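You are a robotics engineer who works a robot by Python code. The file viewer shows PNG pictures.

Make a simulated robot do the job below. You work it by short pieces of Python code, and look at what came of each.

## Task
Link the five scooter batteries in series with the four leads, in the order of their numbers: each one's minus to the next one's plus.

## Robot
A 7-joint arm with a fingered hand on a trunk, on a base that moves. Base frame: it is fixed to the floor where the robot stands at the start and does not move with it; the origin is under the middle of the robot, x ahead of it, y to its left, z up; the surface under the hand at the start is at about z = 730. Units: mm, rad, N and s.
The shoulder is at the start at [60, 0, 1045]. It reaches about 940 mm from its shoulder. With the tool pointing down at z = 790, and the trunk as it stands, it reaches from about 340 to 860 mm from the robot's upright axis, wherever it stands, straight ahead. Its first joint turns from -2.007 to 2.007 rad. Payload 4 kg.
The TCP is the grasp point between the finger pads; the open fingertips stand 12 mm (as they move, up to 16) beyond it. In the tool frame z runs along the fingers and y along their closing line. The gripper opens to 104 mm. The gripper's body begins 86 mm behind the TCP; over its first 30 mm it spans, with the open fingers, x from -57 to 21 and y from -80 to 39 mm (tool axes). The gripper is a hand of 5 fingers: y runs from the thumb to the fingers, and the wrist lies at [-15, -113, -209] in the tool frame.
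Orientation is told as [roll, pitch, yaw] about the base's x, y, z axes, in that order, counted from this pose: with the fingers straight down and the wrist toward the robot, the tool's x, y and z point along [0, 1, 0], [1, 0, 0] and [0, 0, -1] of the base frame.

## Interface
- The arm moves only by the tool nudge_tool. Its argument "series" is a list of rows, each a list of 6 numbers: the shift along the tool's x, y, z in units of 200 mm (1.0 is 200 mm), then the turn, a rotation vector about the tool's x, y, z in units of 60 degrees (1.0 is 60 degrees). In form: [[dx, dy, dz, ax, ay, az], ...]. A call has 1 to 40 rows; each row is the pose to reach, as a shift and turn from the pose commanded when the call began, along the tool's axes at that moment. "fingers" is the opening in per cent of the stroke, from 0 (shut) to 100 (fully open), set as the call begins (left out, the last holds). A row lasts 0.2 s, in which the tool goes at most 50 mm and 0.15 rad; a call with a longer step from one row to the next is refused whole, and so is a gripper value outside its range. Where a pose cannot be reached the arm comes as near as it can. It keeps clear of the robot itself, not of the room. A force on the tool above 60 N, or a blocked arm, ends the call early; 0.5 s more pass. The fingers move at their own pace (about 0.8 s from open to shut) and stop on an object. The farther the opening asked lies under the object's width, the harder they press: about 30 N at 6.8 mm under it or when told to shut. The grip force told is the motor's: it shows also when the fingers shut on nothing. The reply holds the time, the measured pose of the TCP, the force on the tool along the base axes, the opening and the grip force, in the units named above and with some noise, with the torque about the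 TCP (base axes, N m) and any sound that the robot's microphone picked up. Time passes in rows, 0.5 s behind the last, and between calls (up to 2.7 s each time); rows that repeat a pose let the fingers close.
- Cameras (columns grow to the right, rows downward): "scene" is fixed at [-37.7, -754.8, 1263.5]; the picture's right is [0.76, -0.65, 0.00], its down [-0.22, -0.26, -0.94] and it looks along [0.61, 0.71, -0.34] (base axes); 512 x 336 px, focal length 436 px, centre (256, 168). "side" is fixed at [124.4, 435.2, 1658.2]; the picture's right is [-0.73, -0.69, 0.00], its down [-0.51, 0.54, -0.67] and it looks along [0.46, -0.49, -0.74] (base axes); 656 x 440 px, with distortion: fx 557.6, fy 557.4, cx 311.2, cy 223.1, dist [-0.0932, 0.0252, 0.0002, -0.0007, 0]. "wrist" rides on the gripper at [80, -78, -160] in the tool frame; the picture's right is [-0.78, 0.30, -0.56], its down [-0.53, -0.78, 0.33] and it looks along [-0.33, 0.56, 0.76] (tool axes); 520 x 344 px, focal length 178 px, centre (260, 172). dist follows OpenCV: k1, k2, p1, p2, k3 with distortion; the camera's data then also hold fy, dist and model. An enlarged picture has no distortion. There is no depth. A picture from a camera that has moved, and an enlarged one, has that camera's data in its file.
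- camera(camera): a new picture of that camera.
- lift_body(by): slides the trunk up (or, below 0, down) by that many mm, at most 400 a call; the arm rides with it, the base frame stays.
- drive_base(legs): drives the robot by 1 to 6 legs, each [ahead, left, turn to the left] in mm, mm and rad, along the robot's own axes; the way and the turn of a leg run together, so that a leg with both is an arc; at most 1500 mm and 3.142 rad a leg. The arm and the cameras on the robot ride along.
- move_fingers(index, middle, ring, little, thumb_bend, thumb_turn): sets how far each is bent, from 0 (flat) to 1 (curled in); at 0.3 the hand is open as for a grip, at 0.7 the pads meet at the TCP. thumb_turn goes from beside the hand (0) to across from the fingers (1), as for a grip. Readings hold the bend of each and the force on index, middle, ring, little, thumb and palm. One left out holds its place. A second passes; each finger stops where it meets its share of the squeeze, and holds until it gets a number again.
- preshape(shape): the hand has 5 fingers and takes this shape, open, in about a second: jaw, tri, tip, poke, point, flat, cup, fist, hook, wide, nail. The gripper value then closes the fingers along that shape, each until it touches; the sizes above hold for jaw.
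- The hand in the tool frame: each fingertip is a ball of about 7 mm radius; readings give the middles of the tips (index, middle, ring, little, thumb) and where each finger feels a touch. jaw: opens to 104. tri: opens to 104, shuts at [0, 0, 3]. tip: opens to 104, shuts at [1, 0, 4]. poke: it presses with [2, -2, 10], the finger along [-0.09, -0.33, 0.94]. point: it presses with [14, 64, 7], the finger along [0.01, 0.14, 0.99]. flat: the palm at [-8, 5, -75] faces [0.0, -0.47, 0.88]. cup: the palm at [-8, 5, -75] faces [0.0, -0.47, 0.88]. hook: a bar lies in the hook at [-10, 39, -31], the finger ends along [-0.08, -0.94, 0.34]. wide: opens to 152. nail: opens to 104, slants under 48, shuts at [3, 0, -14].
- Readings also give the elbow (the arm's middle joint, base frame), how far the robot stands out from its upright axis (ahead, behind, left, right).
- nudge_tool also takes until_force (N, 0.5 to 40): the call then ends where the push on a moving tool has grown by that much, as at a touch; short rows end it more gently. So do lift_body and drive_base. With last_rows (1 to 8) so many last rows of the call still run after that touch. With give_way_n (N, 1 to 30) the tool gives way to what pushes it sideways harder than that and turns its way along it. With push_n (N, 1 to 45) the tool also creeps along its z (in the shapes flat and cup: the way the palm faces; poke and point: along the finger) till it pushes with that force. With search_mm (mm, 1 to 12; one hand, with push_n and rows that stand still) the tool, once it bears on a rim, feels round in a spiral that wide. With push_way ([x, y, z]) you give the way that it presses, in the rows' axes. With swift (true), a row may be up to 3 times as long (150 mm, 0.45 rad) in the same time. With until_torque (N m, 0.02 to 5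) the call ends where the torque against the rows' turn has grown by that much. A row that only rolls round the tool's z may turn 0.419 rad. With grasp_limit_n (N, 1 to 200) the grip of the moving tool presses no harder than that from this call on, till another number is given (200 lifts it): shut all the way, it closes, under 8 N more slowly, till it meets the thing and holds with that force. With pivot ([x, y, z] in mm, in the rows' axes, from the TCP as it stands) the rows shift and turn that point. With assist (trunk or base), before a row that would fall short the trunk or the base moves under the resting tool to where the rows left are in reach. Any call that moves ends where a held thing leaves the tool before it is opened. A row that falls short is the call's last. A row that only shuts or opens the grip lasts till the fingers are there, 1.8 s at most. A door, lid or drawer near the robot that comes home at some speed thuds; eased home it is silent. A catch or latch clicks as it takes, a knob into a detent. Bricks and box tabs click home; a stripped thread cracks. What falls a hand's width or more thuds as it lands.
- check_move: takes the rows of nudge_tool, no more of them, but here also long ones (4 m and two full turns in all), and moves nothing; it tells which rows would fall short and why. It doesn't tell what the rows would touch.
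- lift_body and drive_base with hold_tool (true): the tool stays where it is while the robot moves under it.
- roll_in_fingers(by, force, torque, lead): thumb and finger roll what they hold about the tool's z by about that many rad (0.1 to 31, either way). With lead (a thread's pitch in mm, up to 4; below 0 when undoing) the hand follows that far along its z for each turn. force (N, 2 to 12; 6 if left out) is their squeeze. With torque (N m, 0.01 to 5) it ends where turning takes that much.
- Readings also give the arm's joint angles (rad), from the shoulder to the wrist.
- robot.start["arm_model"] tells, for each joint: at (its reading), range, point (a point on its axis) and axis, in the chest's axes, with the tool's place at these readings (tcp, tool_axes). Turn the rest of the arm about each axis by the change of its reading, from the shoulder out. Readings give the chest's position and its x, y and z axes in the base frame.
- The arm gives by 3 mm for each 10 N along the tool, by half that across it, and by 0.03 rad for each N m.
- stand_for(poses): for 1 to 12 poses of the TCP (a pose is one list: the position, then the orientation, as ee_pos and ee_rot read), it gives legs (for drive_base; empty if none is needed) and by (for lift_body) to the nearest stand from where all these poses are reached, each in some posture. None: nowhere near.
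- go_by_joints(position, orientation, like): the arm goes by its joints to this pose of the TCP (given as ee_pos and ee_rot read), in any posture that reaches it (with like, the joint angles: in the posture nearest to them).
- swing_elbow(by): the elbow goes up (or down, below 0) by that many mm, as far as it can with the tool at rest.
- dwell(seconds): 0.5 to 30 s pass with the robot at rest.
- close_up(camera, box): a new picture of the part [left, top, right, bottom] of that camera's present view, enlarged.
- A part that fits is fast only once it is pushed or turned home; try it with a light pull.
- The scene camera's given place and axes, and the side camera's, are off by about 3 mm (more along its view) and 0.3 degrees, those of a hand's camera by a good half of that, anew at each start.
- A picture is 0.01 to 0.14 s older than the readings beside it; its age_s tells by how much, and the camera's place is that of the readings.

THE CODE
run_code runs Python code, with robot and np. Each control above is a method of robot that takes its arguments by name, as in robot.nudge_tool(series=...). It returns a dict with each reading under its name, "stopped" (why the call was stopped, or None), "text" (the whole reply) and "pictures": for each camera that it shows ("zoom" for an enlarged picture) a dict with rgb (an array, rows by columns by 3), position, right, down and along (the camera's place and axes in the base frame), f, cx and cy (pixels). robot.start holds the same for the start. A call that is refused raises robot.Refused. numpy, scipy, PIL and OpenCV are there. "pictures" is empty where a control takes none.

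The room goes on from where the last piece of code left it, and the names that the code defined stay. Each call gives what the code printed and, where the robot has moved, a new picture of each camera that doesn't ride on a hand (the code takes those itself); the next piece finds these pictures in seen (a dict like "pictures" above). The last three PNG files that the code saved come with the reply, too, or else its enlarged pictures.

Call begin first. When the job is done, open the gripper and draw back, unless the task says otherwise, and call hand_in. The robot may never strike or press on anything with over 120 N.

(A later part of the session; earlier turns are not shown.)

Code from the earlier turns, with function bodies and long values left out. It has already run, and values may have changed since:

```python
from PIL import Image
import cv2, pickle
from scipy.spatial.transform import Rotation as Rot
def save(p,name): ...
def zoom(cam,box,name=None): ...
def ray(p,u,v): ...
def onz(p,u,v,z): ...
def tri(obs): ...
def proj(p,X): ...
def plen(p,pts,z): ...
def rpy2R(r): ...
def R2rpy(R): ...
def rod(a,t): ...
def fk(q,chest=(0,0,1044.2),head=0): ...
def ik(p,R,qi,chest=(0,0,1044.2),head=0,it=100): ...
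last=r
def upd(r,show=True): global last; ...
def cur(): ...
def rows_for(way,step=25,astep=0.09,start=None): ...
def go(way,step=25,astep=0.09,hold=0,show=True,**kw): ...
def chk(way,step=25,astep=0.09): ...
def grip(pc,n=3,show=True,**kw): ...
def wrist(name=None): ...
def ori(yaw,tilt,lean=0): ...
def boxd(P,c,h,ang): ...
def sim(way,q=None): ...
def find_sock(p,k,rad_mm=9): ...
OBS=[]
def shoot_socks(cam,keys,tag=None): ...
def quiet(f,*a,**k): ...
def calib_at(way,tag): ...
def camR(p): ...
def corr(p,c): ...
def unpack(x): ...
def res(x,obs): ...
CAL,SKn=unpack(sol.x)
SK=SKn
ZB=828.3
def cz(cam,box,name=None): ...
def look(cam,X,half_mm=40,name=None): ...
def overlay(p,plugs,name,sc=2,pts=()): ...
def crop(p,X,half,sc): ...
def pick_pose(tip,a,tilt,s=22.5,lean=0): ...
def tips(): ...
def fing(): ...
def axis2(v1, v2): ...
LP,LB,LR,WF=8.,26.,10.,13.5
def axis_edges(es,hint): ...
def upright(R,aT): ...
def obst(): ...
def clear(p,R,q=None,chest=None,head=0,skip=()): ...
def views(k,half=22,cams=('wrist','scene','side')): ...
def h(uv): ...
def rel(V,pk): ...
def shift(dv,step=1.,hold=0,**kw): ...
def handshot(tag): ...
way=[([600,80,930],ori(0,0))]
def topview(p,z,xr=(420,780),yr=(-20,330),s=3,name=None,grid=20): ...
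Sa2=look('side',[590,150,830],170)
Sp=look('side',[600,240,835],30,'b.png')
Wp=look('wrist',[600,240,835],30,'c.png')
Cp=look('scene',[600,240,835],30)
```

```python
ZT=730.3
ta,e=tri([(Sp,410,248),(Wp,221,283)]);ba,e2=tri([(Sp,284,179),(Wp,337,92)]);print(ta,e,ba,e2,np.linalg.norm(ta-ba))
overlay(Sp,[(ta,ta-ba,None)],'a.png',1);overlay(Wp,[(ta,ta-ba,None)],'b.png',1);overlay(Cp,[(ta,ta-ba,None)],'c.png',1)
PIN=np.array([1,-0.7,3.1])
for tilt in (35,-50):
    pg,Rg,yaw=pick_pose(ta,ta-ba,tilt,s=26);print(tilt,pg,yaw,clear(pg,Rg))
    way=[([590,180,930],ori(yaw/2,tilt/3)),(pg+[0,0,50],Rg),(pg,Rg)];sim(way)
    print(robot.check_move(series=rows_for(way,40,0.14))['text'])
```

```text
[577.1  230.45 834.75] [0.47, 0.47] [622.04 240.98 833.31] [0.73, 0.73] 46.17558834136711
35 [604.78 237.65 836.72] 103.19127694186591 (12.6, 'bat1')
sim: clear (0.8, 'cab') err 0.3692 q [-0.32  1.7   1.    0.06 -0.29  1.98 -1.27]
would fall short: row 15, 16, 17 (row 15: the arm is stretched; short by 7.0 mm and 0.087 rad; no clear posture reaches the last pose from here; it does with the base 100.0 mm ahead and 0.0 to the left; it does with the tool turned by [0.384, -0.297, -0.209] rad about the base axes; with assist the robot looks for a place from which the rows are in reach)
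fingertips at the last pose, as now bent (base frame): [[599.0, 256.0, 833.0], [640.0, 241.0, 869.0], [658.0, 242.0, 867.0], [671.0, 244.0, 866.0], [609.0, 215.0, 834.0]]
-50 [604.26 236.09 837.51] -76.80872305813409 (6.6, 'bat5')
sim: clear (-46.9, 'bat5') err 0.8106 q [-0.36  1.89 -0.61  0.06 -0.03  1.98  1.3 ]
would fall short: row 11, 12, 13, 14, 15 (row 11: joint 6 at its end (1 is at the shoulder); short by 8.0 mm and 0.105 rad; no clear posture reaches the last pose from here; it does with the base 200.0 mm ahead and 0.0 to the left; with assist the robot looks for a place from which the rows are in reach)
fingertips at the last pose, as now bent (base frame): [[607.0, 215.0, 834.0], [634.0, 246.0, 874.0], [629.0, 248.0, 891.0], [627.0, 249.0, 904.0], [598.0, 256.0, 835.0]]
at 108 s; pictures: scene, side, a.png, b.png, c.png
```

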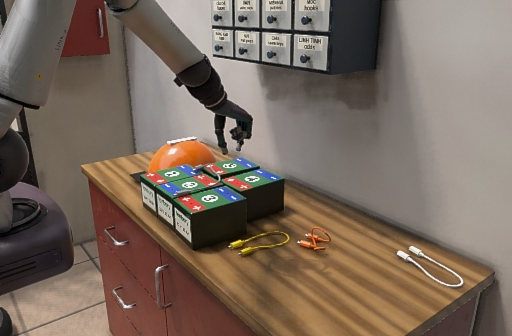

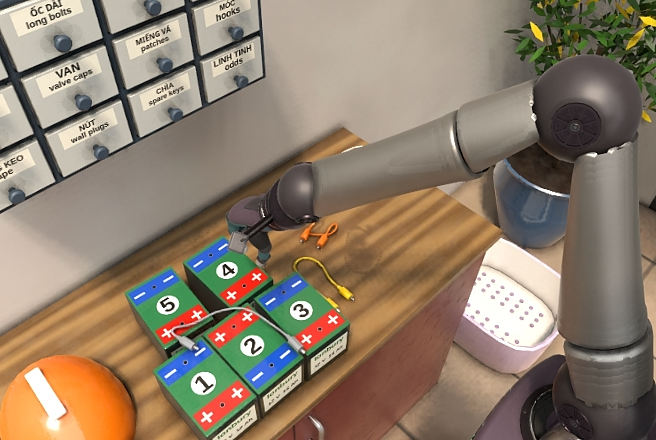

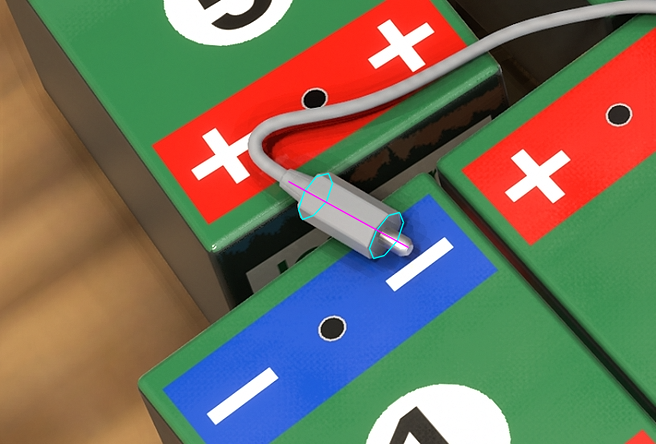

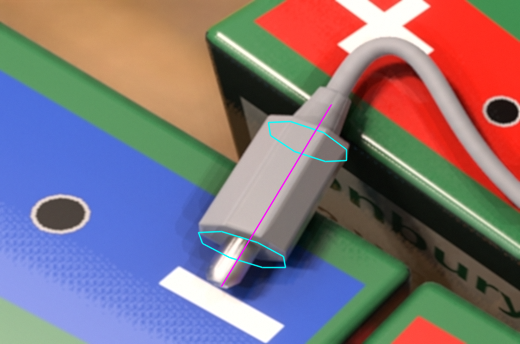

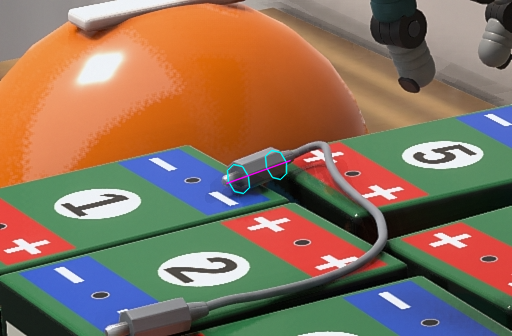

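```python
r=upd(robot.drive_base(legs=[[60,120,0]],hold_tool=True));print(r['robot x, y, heading'],r['chest position'],r['joint angles'],r['stands out'])
n=len(OBS);quiet(shoot_socks,'wrist',SK,7)
for o in OBS[n:]: print(o['k'],onz(corr(o['p'],CAL['wrist']),*o['uv'],ZB)-SK[o['k']])
pg,Rg,yaw=pick_pose(ta,ta-ba,35,s=26)
way=[([590,180,930],ori(yaw/2,12)),(pg+[0,0,50],Rg),(pg,Rg)];sim(way)
print(robot.check_move(series=rows_for(way,40,0.14))['text'])
```

```text
t 111.1 pos [599.5, 78.9, 931.2] rot [0.002, 0.0, -0.001] F [-0.1, -0.1, 0.1] gap 24.9 gf 0.1 stop None
[56.9, 122.5, 0.003] [61.6, 121.3, 1046.6] [0.759, 0.407, 0.714, 1.99, -0.714, 0.239, 0.473] [585.0, 276.0, 276.0, 276.0]
1- [-0.79  0.52 -0.  ]
2+ [-0.65  0.8  -0.  ]
2- [-0.58  0.77 -0.  ]
3- [-0.47  0.9  -0.  ]
4- [-0.87  0.89 -0.  ]
4+ [-0.69  0.87 -0.  ]
5- [-1.01  0.59 -0.  ]
5+ [-0.85  0.66 -0.  ]
sim: clear (0.9, 'cab') err 0.0001 q [ 0.34  1.53  1.29  0.82 -0.57  1.76 -1.13]
every row is in reach
fingertips at the last pose, as now bent (base frame): [[598.0, 258.0, 834.0], [639.0, 243.0, 870.0], [657.0, 244.0, 868.0], [670.0, 246.0, 867.0], [608.0, 217.0, 834.0]]
at 111 s; pictures: scene, side, 268_zoom.png, 269_zoom.png, 270_zoom.png
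```

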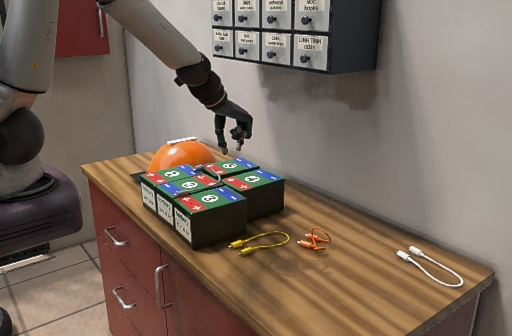

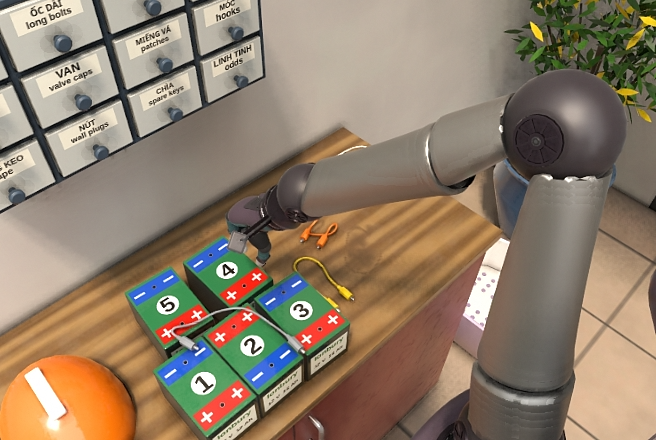

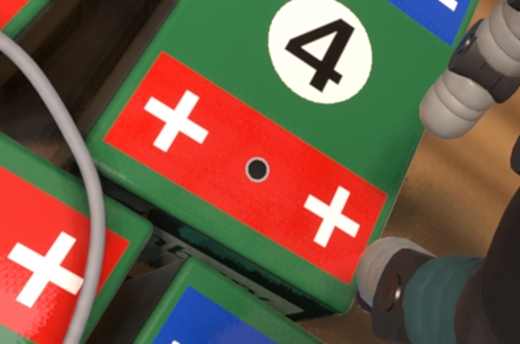

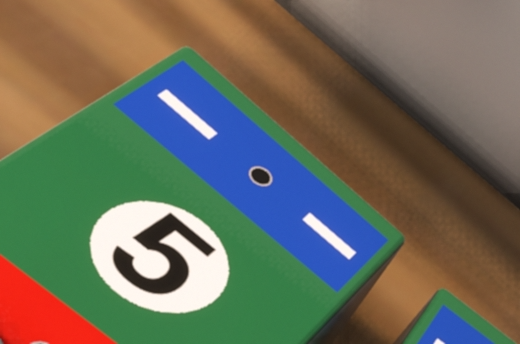

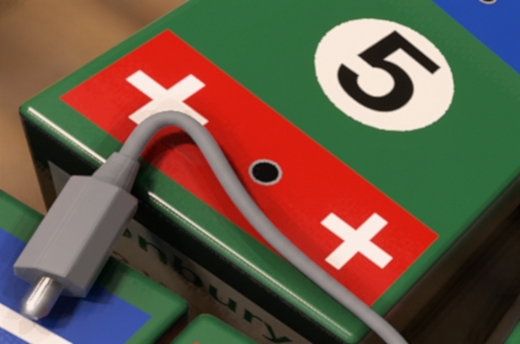

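```python
way=[([570,170,885],ori(40,5)),([580,215,872],ori(85,20)),(pg+[0,0,28],Rg)]
w,e,q=sim(way)
for p_,R_ in way+[(pg,Rg)]:
    qq,_=ik(np.array(p_,float),R_,q,last['chest position']);ps=fk(qq,last['chest position'])[2];print(ps[3],ps[5],clear(np.array(p_,float),R_,qq,last['chest position']))
if w[0]>25:
    go(way,step=15,astep=0.08,hold=2,until_force=8);print(last['joint angles'],last['elbow'])
    Wp=look('wrist',pg,35);Sp=look('side',pg,35);Cp=look('scene',pg,35)
    pl=[(ta,ta-ba,None)]
    overlay(Wp,pl,'a.png',1,tips());overlay(Sp,pl,'b.png',1,tips());overlay(Cp,pl,'c.png',1,tips())
```

```text
sim: clear (28.9, 'cab') err 0.0001 q [ 0.35  1.5   1.32  0.83 -0.56  1.79 -1.09]
[ 262.67 -115.58 1262.4 ] [ 504.42   71.65 1092.18] (61.9, 'bat2')
[ 375.54 -108.37 1117.96] [ 655.45   94.51 1063.53] (48.8, 'bat1')
[ 449.04    2.38 1072.97] [ 759.5   157.39 1027.55] (40.5, 'bat1')
[ 450.49    4.11 1058.69] [759.49 157.39 999.56] (12.6, 'bat1')
t 119.6 pos [604.5, 238.4, 864.4] rot [0.609, -0.003, 1.797] F [-0.4, -0.1, -0.1] gap 24.9 gf 0.0 stop None
[0.353, 1.484, 1.304, 0.85, -0.536, 1.777, -1.093] [449.9, -1.2, 1077.8]
at 120 s; pictures: scene, side, a.png, b.png, c.png
```

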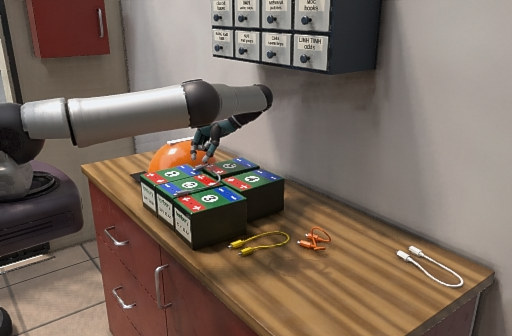

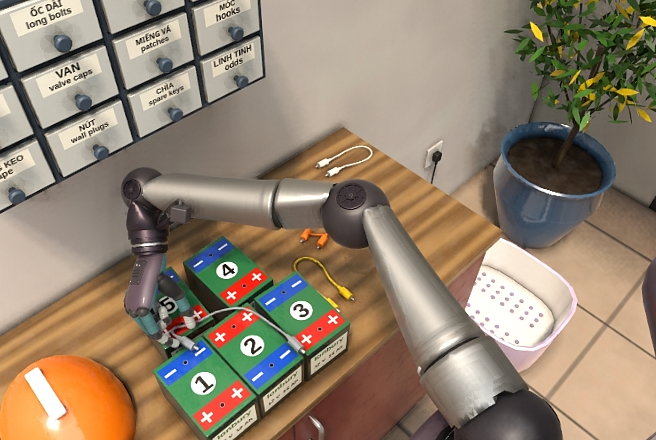

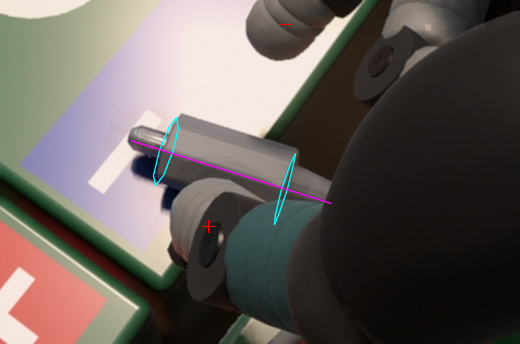

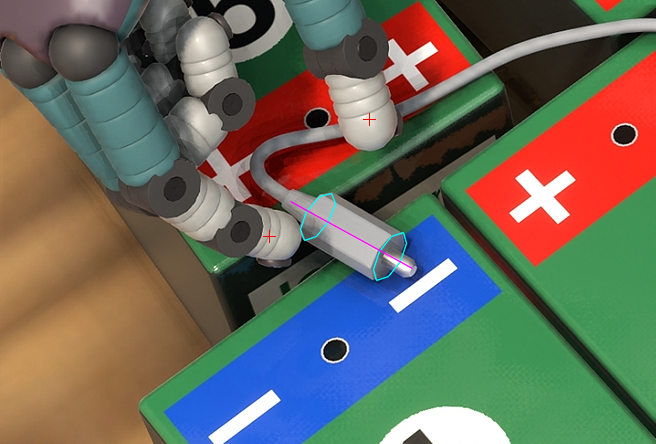

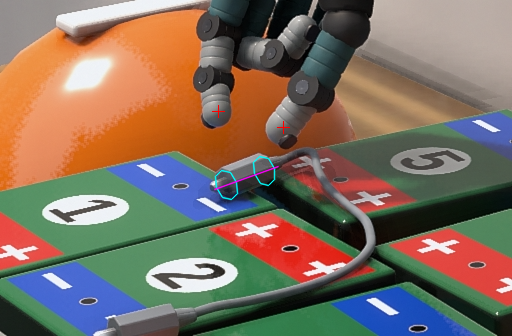

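```python
ta2=ta+[0,0,-0.4]
pg,Rg,yaw=pick_pose(ta2,ta-ba,35,s=27);print(pg)
grip(21,n=4,show=False)
go([(pg+[0,0,8],Rg)],step=5,hold=2)
r=go([(pg,Rg)],step=1.5,hold=2,until_force=2.5);fing();print(tips())
```

```text
[605.76 237.88 836.32]
t 122.2 pos [605.1, 238.2, 843.8] rot [0.612, -0.004, 1.806] F [0.0, 0.3, 0.3] gap 24.3 gf 0.0 stop None
t 124.2 pos [608.4, 236.6, 840.6] rot [0.613, -0.001, 1.801] F [-0.4, -0.4, 2.3] gap 20.9 gf 0.0 stop stopped in row 8: the force on the tool changed by as much as was asked; the commanded pose now lies on the row's line, as far along as the tool got
{'finger forces': [2.6, 0.0, 0.0, 0.0, 0.0, 0.0], 'fingertips': [[0.4, 17.3, 3.4], [-8.2, -4.0, -47.1], [-25.0, -6.8, -55.3], [-35.4, -8.3, -61.5], [-0.3, -19.4, 2.5]], 'touch': [[-5.0, 18.6, 11.1], None, None, None, None], 'torque': [0.01, 0.02, 0.01], 'mean force': [-0.38, 0.32, 3.12]}
[array([602.23, 252.93, 838.07]), array([611.66, 217.44, 838.36])]
at 124 s; pictures: scene, side
```

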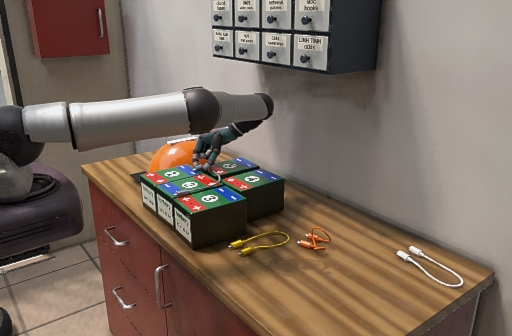

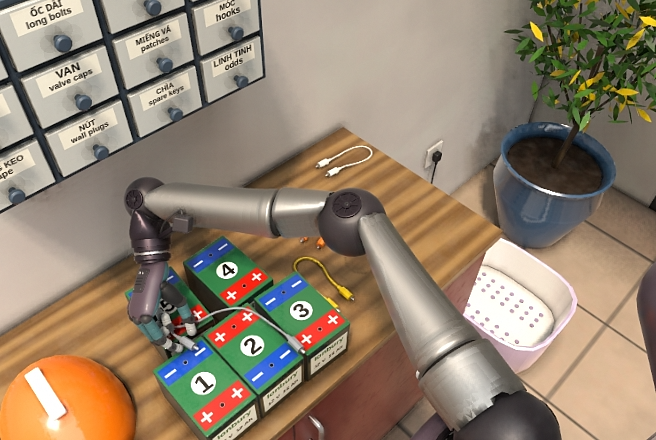

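```python
print(last['joint angles'])
p,R=cur();tc=p+R@np.array(last['touch'][0]);print(tc)
Wp=look('wrist',pg,22);Sp=look('side',pg,22);Cp=look('scene',pg,22)
pl=[(ta,ta-ba,None)]
overlay(Wp,pl,'a.png',2,tips()+[tc]);overlay(Sp,pl,'b.png',2,tips()+[tc]);overlay(Cp,pl,'c.png',2,tips()+[tc]);
```

```text
[0.34, 1.515, 1.288, 0.822, -0.555, 1.77, -1.121]
[601.92 254.2  828.66]
at 124 s; pictures: a.png, b.png, c.png
```

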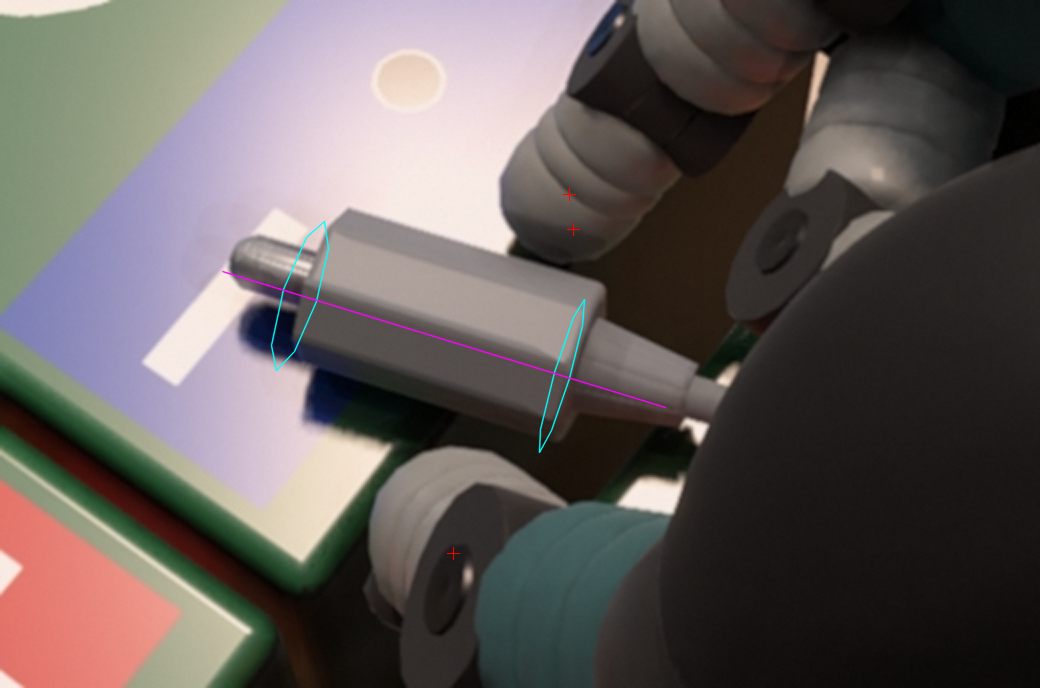

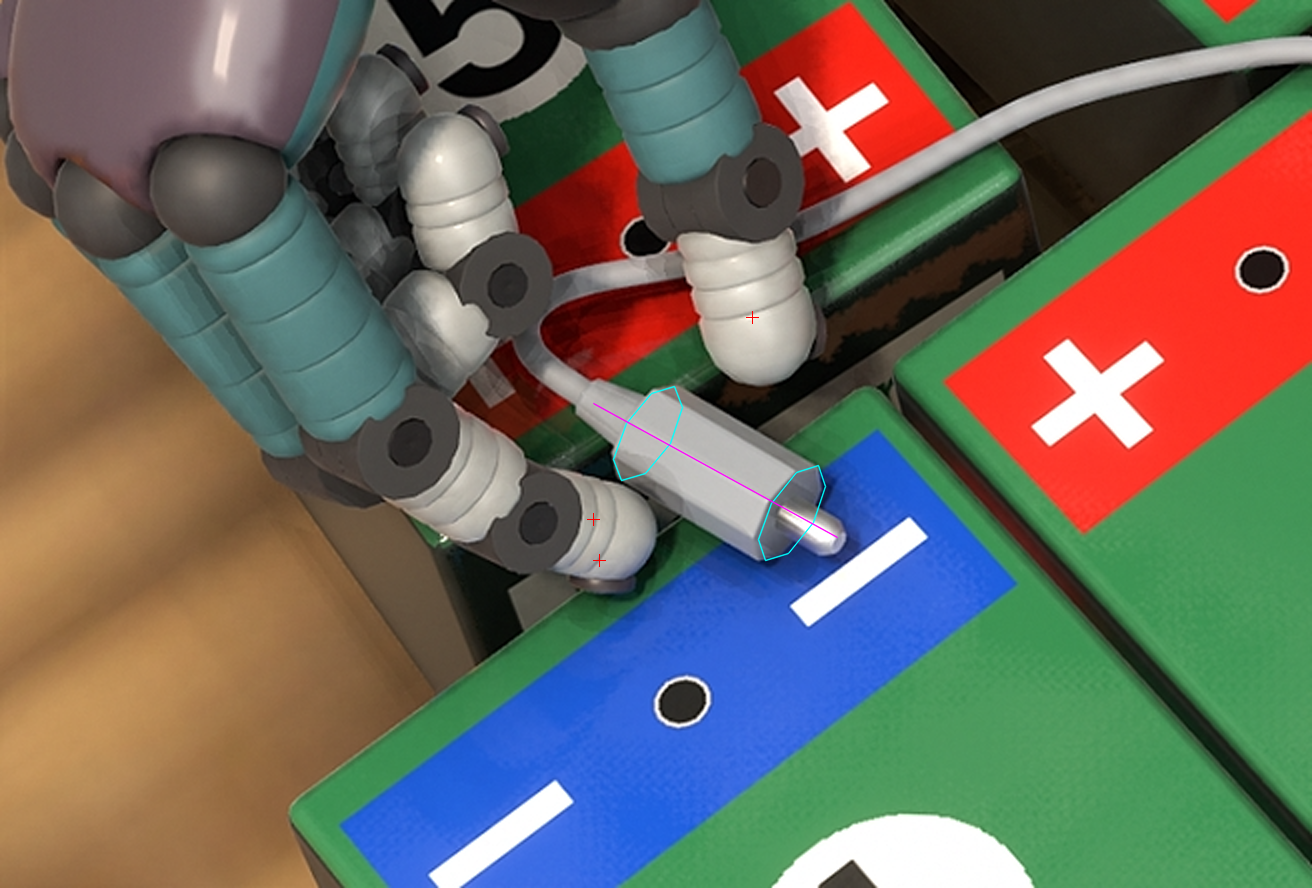

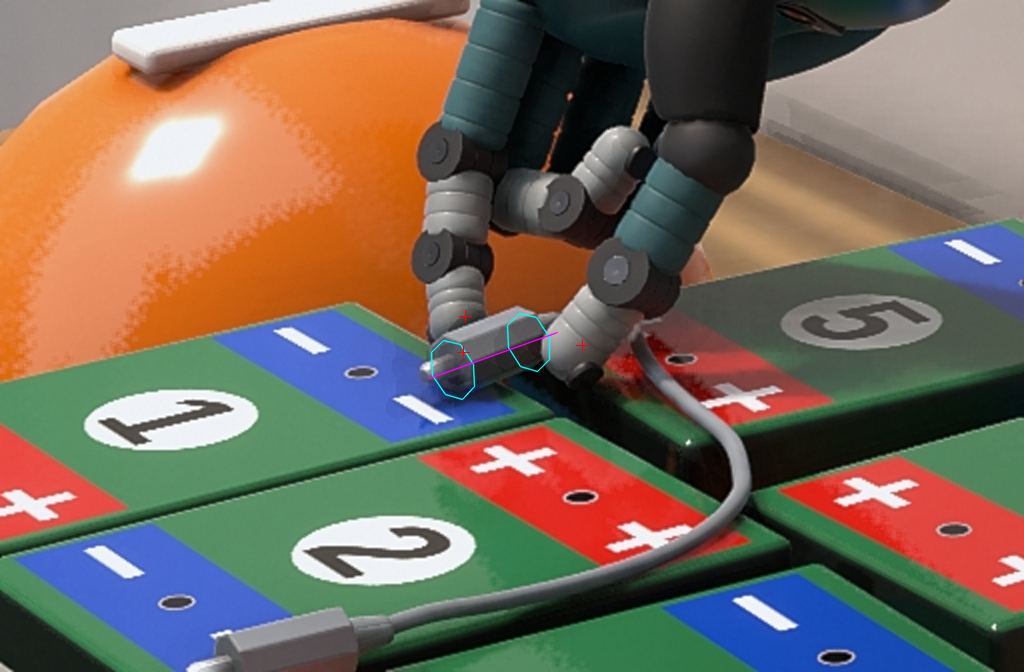

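```python
def settle(p,R,tol=0.7,n=3,**kw):
    for i in range(n):
        pc,Rc=cur()
        if np.linalg.norm(pc-p)<tol and np.linalg.norm(Rot.from_matrix(Rc.T@R).as_rotvec())<0.012: break
        r=go([(p,R)],step=3,hold=1,show=False,**kw)
        if r['stopped']: print(r['stopped']);break
    print('settled',cur()[0]-p,last['contact_force'])
r=grip(0,n=6,grasp_limit_n=7);fing()
p,R=cur()
c=np.mean([p+R@np.array(last['touch'][i]) for i in (0,4)],0);print('touch mid',c)
Wp=look('wrist',pg,22,'a.png');Sp=look('side',pg,22,'b.png')
```

```text
t 126.4 pos [608.3, 236.8, 840.1] rot [0.611, 0.002, 1.798] F [-0.9, 0.1, 1.4] gap 11.8 gf 3.2 stop None
{'finger forces': [3.3, 0.1, 0.0, 0.1, 2.9, 0.1], 'fingertips': [[0.2, 10.5, 3.8], [-8.4, -3.1, -53.8], [-24.7, -6.4, -61.8], [-36.3, -7.4, -67.2], [0.4, -16.0, 3.1]], 'touch': [[-0.1, 7.2, 6.5], None, None, None, [0.2, -9.5, 3.1]], 'torque': [0.03, 0.0, 0.02], 'mean force': [-0.03, 0.44, 2.09]}
touch mid [605.84 235.04 836.2 ]
at 126 s; pictures: scene, side, a.png, b.png
```

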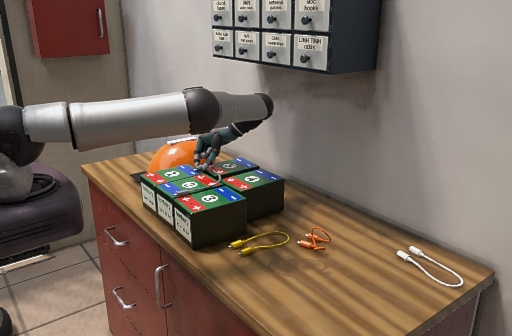

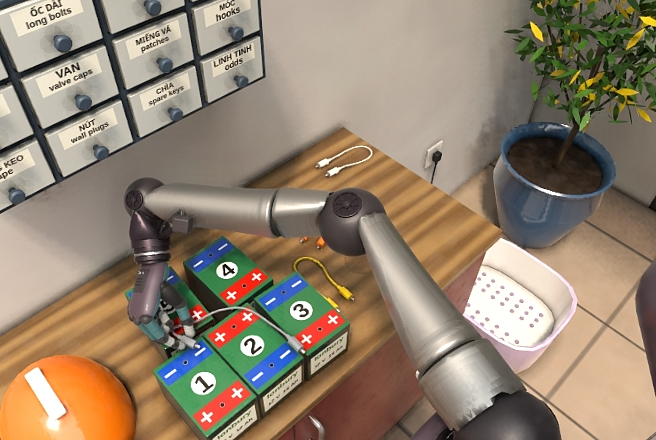

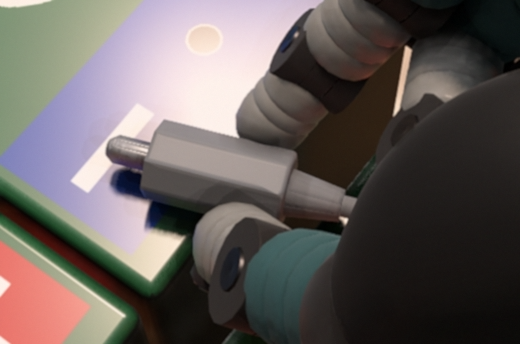

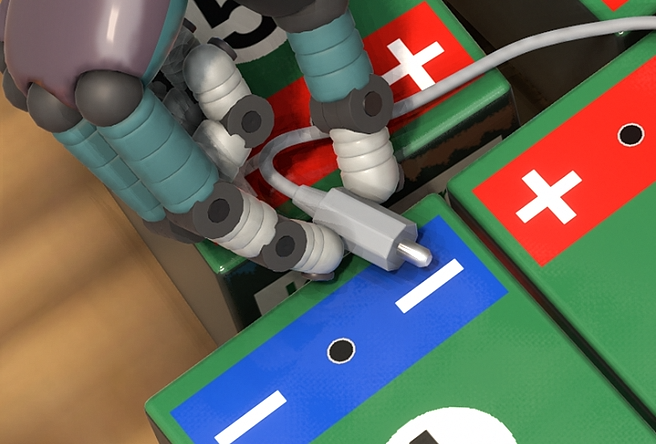

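```python
upd(robot.dwell(seconds=1));fing()
p,R=cur();cT=np.mean([last['touch'][i] for i in (0,4)],0)
R2=ori(85,35);p2=np.array([616.2,244.4,836.2])-R2@cT
go([(p+[0,0,3],R),(p2+[0,0,3],R2)],step=2,astep=0.04,hold=1)
settle(p2+[0,0,3],R2)
go([(p2+[0,0,-0.5],R2)],step=1,hold=1,until_force=2);fing()
Wp=look('wrist',[609,245,835],22,'a.png');Sp=look('side',[609,245,835],22,'b.png');Cp=look('scene',[609,245,835],22,'c.png')
```

```text
t 127.4 pos [608.3, 236.8, 840.1] rot [0.611, 0.002, 1.798] F [0.0, -0.2, 0.4] gap 11.8 gf 3.1 stop None
{'finger forces': [3.2, 0.1, 0.0, 0.0, 2.9, 0.1], 'fingertips': [[0.2, 10.5, 3.8], [-8.5, -3.1, -52.6], [-24.7, -6.4, -61.8], [-36.3, -7.4, -67.2], [0.4, -16.0, 3.1]], 'touch': [[-0.2, 7.3, 6.4], None, None, None, [-0.4, -8.9, 2.4]], 'torque': [-0.03, 0.02, -0.01], 'mean force': [0.28, -0.11, 1.14]}
t 129.9 pos [617.5, 245.1, 842.0] rot [0.614, 0.003, 1.481] F [0.0, 1.1, -0.1] gap 11.7 gf 3.0 stop None
settled [-0.34 -0.2  -0.28] [0.4, -0.1, -0.1]
t 133.0 pos [619.4, 245.4, 839.9] rot [0.611, -0.005, 1.485] F [-0.6, 0.0, 1.6] gap 11.7 gf 3.3 stop None
{'finger forces': [2.7, 0.1, 0.1, 0.1, 3.3, 0.1], 'fingertips': [[0.2, 10.5, 3.8], [-8.5, -3.1, -52.6], [-24.7, -6.4, -61.8], [-36.3, -7.4, -67.2], [0.4, -15.5, 2.7]], 'touch': [[-0.3, 6.8, 5.5], None, None, None, [-1.2, -9.2, 5.1]], 'torque': [0.0, 0.04, 0.03], 'mean force': None}
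at 133 s; pictures: scene, side, a.png, b.png, c.png
```

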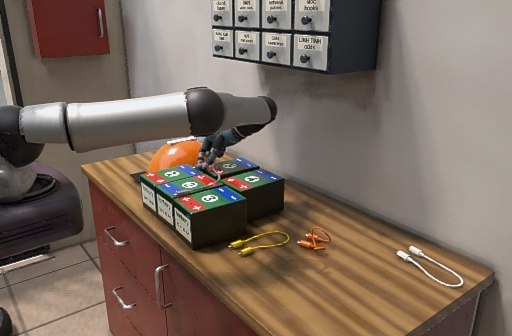

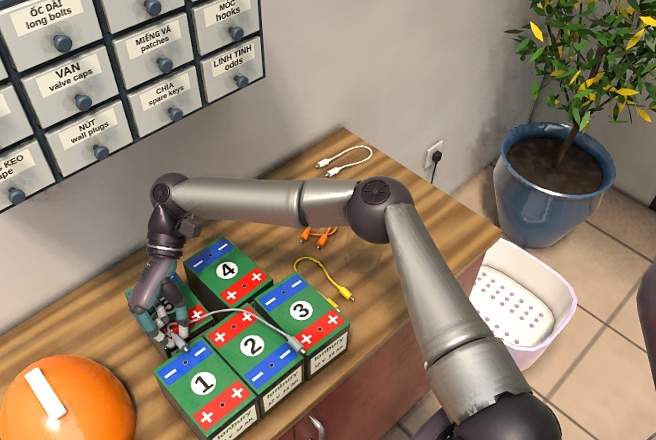

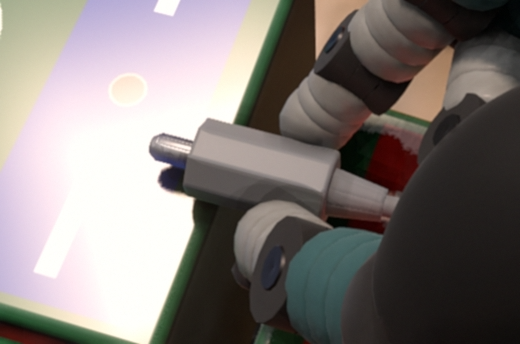

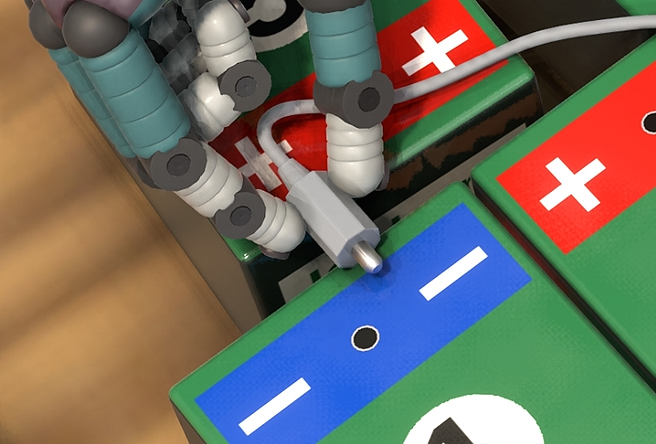

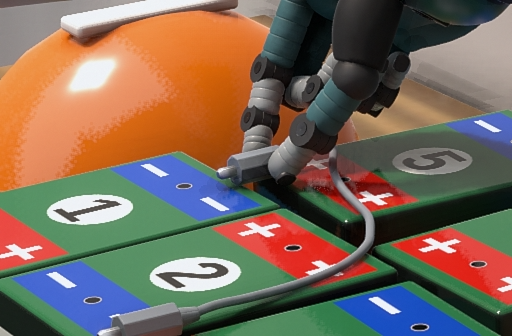

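```python
ta,e=tri([(Sp,377,268),(Wp,152,145)]);ba,e2=tri([(Sp,282,161),(Wp,386,205)]);print(ta,e,ba,e2,np.linalg.norm(ta-ba))
shift([-1.5,0,0],hold=1)
grip(20,n=4,grasp_limit_n=200)
Wp=look('wrist',[609,245,835],22,'a.png');Sp=look('side',[609,245,835],22,'b.png');Cp=look('scene',[609,245,835],22,'c.png');print(tips());fing()
```

```text
[587.46 245.58 835.1 ] [0.36, 0.36] [633.05 243.02 836.66] [0.2, 0.2] 45.679419924136354
t 133.6 pos [619.0, 245.8, 839.8] rot [0.614, -0.004, 1.481] F [-0.6, 0.8, 0.0] gap 11.7 gf 2.8 stop None
t 135.4 pos [618.2, 244.9, 837.7] rot [0.612, -0.001, 1.482] F [0.0, -0.1, -0.3] gap 23.3 gf 0.1 stop None
[array([617.46, 262.84, 834.22]), array([614.58, 225.75, 835.48])]
{'finger forces': [0.0, 0.0, 0.1, 0.0, 0.1, 0.0], 'fingertips': [[-0.1, 17.8, 4.2], [-7.8, -3.0, -47.7], [-25.2, -6.5, -55.9], [-36.3, -8.4, -61.9], [0.3, -19.4, 2.9]], 'touch': None, 'torque': [-0.01, 0.01, 0.01], 'mean force': [0.2, -0.09, 0.17]}
at 135 s; pictures: scene, side, a.png, b.png, c.png
```

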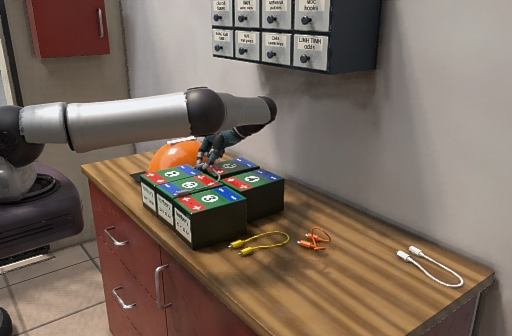

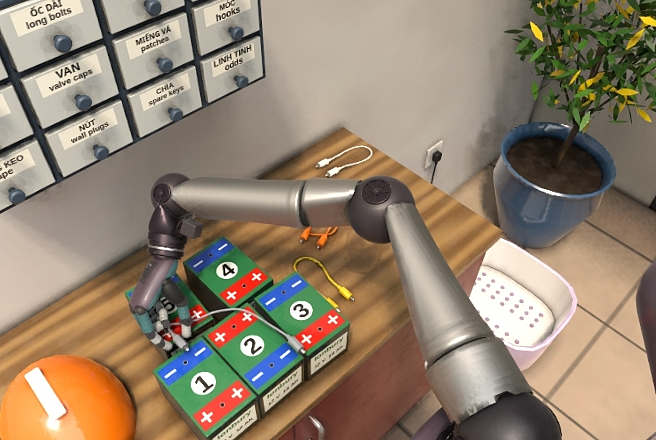

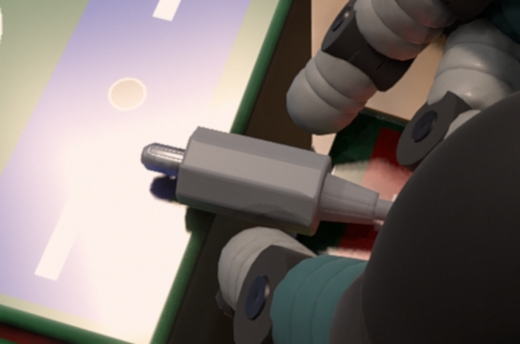

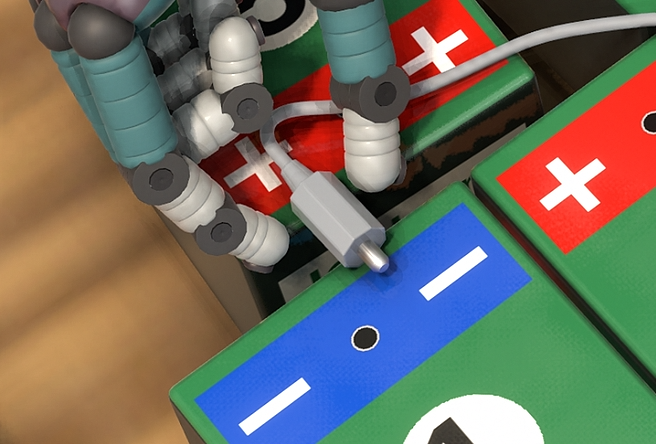

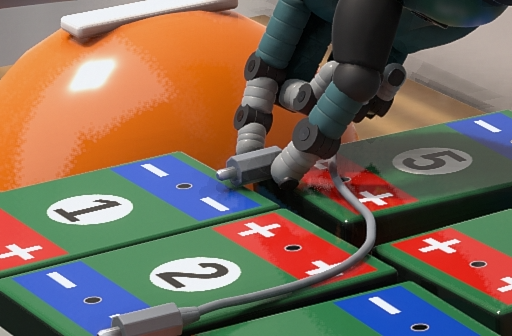

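```python
p,R=cur();settle(p+[-6.5,-0.5,0],R,until_force=3);print(tips())
r=grip(0,n=5);fing();upd(robot.dwell(seconds=1));fing()
p,R=cur();print([p+R@np.array(last['touch'][i]) for i in (0,4)])
Wp=look('wrist',[609,245,835],22,'a.png');Sp=look('side',[609,245,835],22,'b.png');Cp=look('scene',[609,245,835],22,'c.png')
```

```text
settled [-0.8  1.8 -0.7] [-0.4, -0.2, -0.1]
[array([609.5 , 264.  , 833.48]), array([607.28, 227.05, 834.78])]
t 139.7 pos [611.0, 246.3, 837.0] rot [0.612, -0.001, 1.482] F [0.4, -0.1, 0.6] gap 10.3 gf 29.2 stop None
{'finger forces': [27.3, 0.0, 0.0, 0.0, 26.9, 0.0], 'fingertips': [[1.4, 10.8, 2.4], [-7.9, -2.6, -56.4], [-24.7, -5.5, -63.7], [-37.0, -6.4, -69.5], [0.1, -11.3, 1.5]], 'touch': [[0.0, 7.8, 2.6], None, None, None, [0.6, -7.7, 2.0]], 'torque': [-0.01, 0.01, 0.0], 'mean force': [-0.11, 0.07, 0.06]}
t 140.7 pos [611.0, 246.3, 837.0] rot [0.612, -0.001, 1.482] F [-1.0, -0.5, 0.1] gap 10.3 gf 30.0 stop None
{'finger forces': [27.2, 0.0, 0.1, 0.0, 26.8, 0.0], 'fingertips': [[1.4, 10.8, 2.4], [-7.8, -2.1, -57.9], [-24.8, -5.0, -65.2], [-37.0, -5.4, -71.1], [0.1, -11.3, 1.5]], 'touch': [[1.1, 8.1, 3.2], None, None, None, [1.4, -7.9, 1.6]], 'torque': [0.0, 0.03, 0.01], 'mean force': [-0.04, 0.27, -0.07]}
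[array([608.99, 254.61, 835.02]), array([608.24, 238.61, 836.49])]
at 141 s; pictures: scene, side, a.png, b.png, c.png
```

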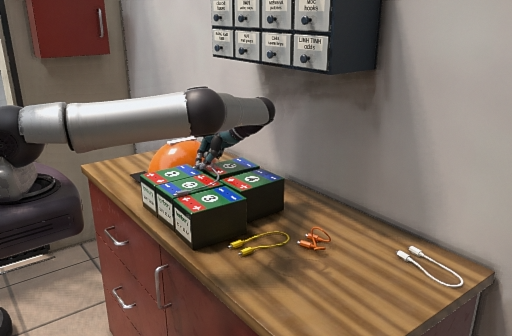

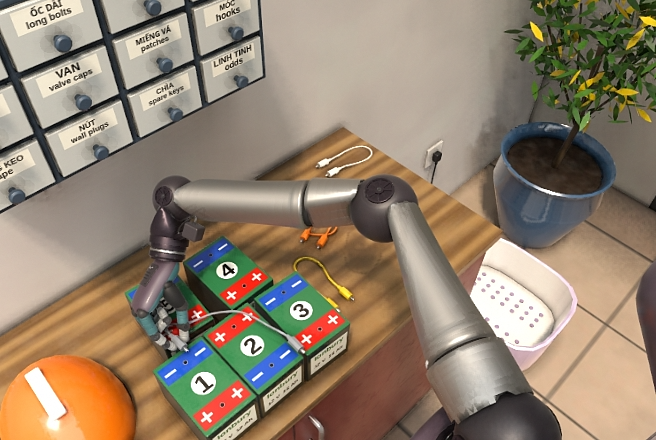

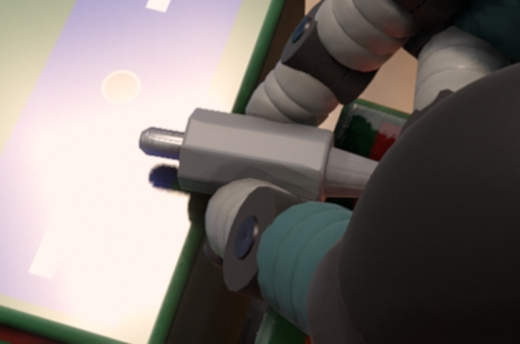

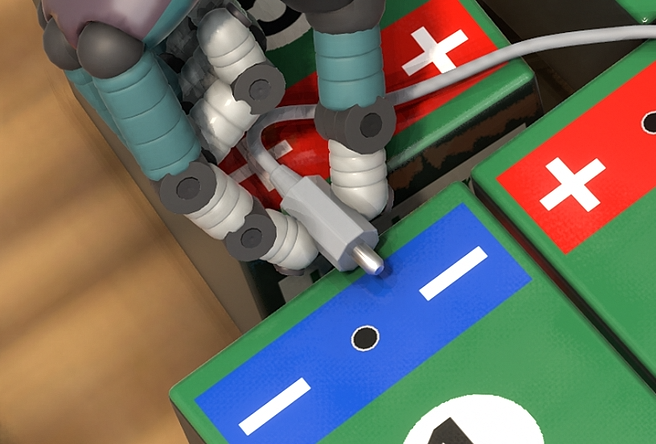

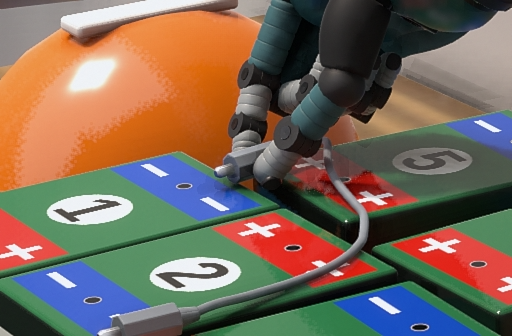

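```python
p,R=cur()
Ri=ori(35,-55)
way=[(p+[0,0,25],R),([590,245,875],ori(65,5)),(SK['1-']+[0,5,50],Ri)];w,e,q=sim(way)
if w[0]>10: go(way,step=10,astep=0.06,hold=2)
fing();print(last['joint angles'],last['elbow'])
p,R=cur();Hp,HRm=p,R
Wh=look('wrist',p+[0,0,-5],22,'a.png');Sh=look('side',p,22,'b.png');Ch=look('scene',p,22,'c.png')
```

```text
sim: clear (37.0, 'bat5') err 0.0001 q [-1.62  1.17 -1.21  2.11 -0.04 -0.14  0.18]
t 148.2 pos [576.4, 264.6, 878.7] rot [-0.96, 0.001, 0.614] F [-0.7, 0.2, 0.4] gap 10.3 gf 29.6 stop None
{'finger forces': [26.8, 0.1, 0.0, 0.0, 26.6, 0.0], 'fingertips': [[1.4, 10.8, 2.4], [-7.8, -2.1, -57.9], [-24.8, -5.0, -65.2], [-37.0, -5.4, -71.1], [0.1, -11.3, 1.5]], 'touch': [[1.4, 7.7, 3.3], None, None, None, [1.6, -6.7, 2.4]], 'torque': [0.02, 0.03, 0.02], 'mean force': [0.07, -0.15, -0.12]}
[-1.621, 1.168, -1.213, 2.119, -0.066, -0.143, 0.199] [102.6, 442.8, 1179.9]
at 148 s; pictures: scene, side, a.png, b.png, c.png
```

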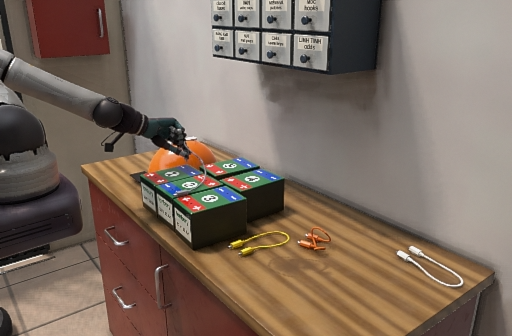

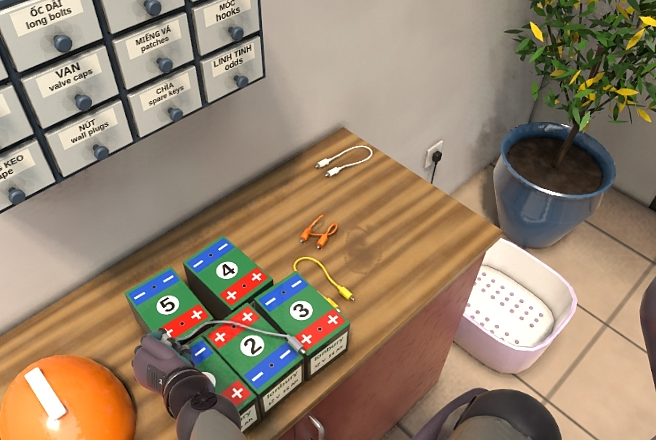

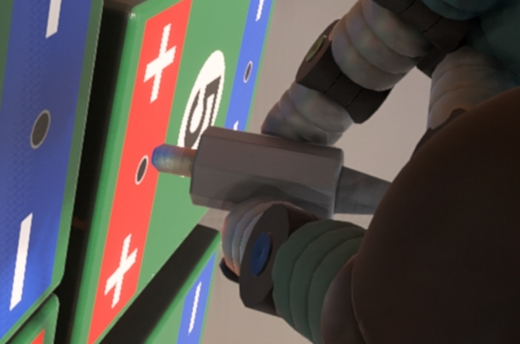

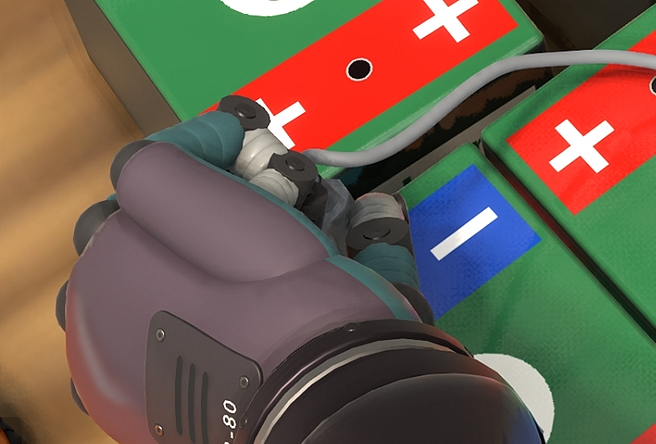

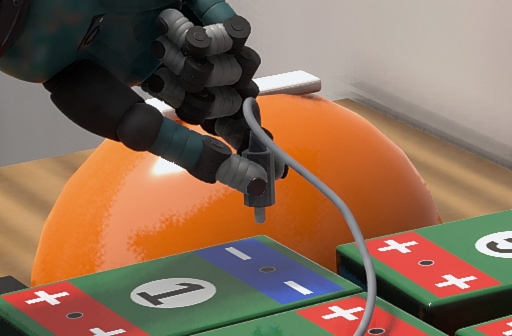

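```python
def mag(p,c,half,sc,plugs=(),pts=(),gain=1.0):
    u0,v0=int(c[0]-half),int(c[1]-half)
    M=np.array([[sc,0,-u0*sc],[0,sc,-v0*sc]],float)
    im=cv2.warpAffine(p['rgb'],M,(2*half*sc,2*half*sc),flags=cv2.INTER_CUBIC)
    if gain!=1: im=(255*(im/255.)**(1/gain)).astype(np.uint8)
    def P(X): return tuple(int(round(v)) for v in (proj(p,X)-[u0,v0])*sc)
    for tip,a in plugs:
        a=np.array(a,float)/np.linalg.norm(a);s=np.cross(a,tip-p['position']);s/=np.linalg.norm(s)
        for sg in (1,-1):
            pl=[tip+sg*s*1.3,tip-a*1.3+sg*s*2.5,tip-a*LP+sg*s*2.5,tip-a*LP+sg*s*6.9,tip-a*(LP+LB)+sg*s*6.9,tip-a*(LP+LB)+sg*s*4.2,tip-a*(LP+LB+LR)+sg*s*3]
            for i in range(len(pl)-1): cv2.line(im,P(pl[i]),P(pl[i+1]),(0,255,255),1,cv2.LINE_AA)
        cv2.line(im,P(tip+s*1.3),P(tip-s*1.3),(0,255,255),1,cv2.LINE_AA)
    for X in pts: cv2.circle(im,P(X),2,(0,255,0),-1)
    st=10 if half<=60 else 20
    for u in range((u0//st+1)*st,u0+2*half,st): cv2.line(im,((u-u0)*sc,0),((u-u0)*sc,6),(255,255,0),1);cv2.putText(im,str(u),((u-u0)*sc-11,18),0,0.37,(255,255,0),1,cv2.LINE_AA)
    for v in range((v0//st+1)*st,v0+2*half,st): cv2.line(im,(0,(v-v0)*sc),(6,(v-v0)*sc),(255,255,0),1);cv2.putText(im,str(v),(8,(v-v0)*sc+4),0,0.37,(255,255,0),1,cv2.LINE_AA)
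    return im
def showfit(ps,tip,a,name='a.png',pts=(),back=16):
    ims=[]
    for p in ps:
        d=(tip-p['position'])@p['along'];s=p['f']/d;half=int(28*s);sc=max(1,int(round(300/half)));half=300//sc
        im=mag(p,proj(p,tip-np.array(a)/np.linalg.norm(a)*back),half,sc,[(tip,a)],pts,1.4)
        ims.append(cv2.copyMakeBorder(im,0,600-im.shape[0],0,0,cv2.BORDER_CONSTANT))
    Image.fromarray(np.hstack(ims)).save(name)
tip,e=tri([(Wh,153,157),(Ch,260,223)]);print(tip,e)
a=axis_edges([(Wh,(208,127),(341,149)),(Ch,(260,223),(257,151))],np.array([0,0,-1]))
tipT=HRm.T@(tip-Hp);aT=HRm.T@a;print(tipT,aT)
showfit([Wh,Ch],tip,a)
```

```text
[575.42 261.26 852.29] [0.86, 0.86]
axis [-0.07 -0.09 -0.99] sv [1.03 0.97]
[20.4  -2.7  16.92] [ 0.8  -0.11  0.6 ]
at 148 s; pictures: a.png
```

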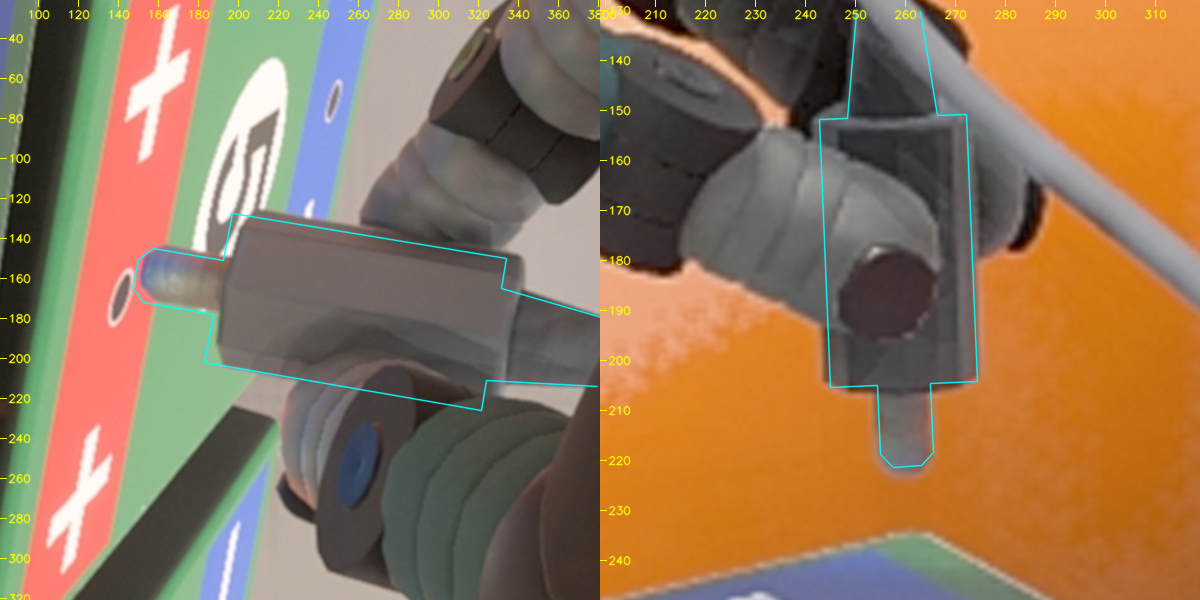

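```python
Ri=upright(ori(35,-55),aT);pin=SK['1-']-Ri@tipT;print(pin,clear(pin-[0,0,8],Ri))
go([(pin+[0,0,15],Ri),(pin+[0,0,5],Ri)],step=4,astep=0.04,hold=2);settle(pin+[0,0,5],Ri)
def views(k,cams=('wrist','scene'),name='a.png'):
    p,R=cur();tip=p+R@tipT;V={c:look(c,SK[k]+[0,0,14],22) for c in cams}
    showfit(list(V.values()),tip,R@aT,name,[SK[k]],back=12)
    for c in cams:
        f=find_sock(V[c],k);print(c,'tip',proj(V[c],tip),'sock',proj(V[c],SK[k]),f and f[0])
    print('tip-sock',tip-SK[k],'axis',(R@aT).round(3))
    return V
V=views('1-')
```

```text
[575.43 260.44 854.91] (17.1, 'bat1')
t 149.9 pos [576.9, 260.6, 860.5] rot [-0.931, -0.114, 0.613] F [0.5, -0.1, 0.1] gap 10.4 gf 30.5 stop None
settled [-1.53 -0.14  1.59] [-0.6, 0.7, 0.0]
wrist tip [217.62 169.32] sock [186.37 158.45] None
scene tip [254.45 185.53] sock [258.   197.64] [258.22 197.7 ]
tip-sock [-1.67 -0.18  6.59] axis [-0.01 -0.   -1.  ]
at 152 s; pictures: scene, side, a.png
```

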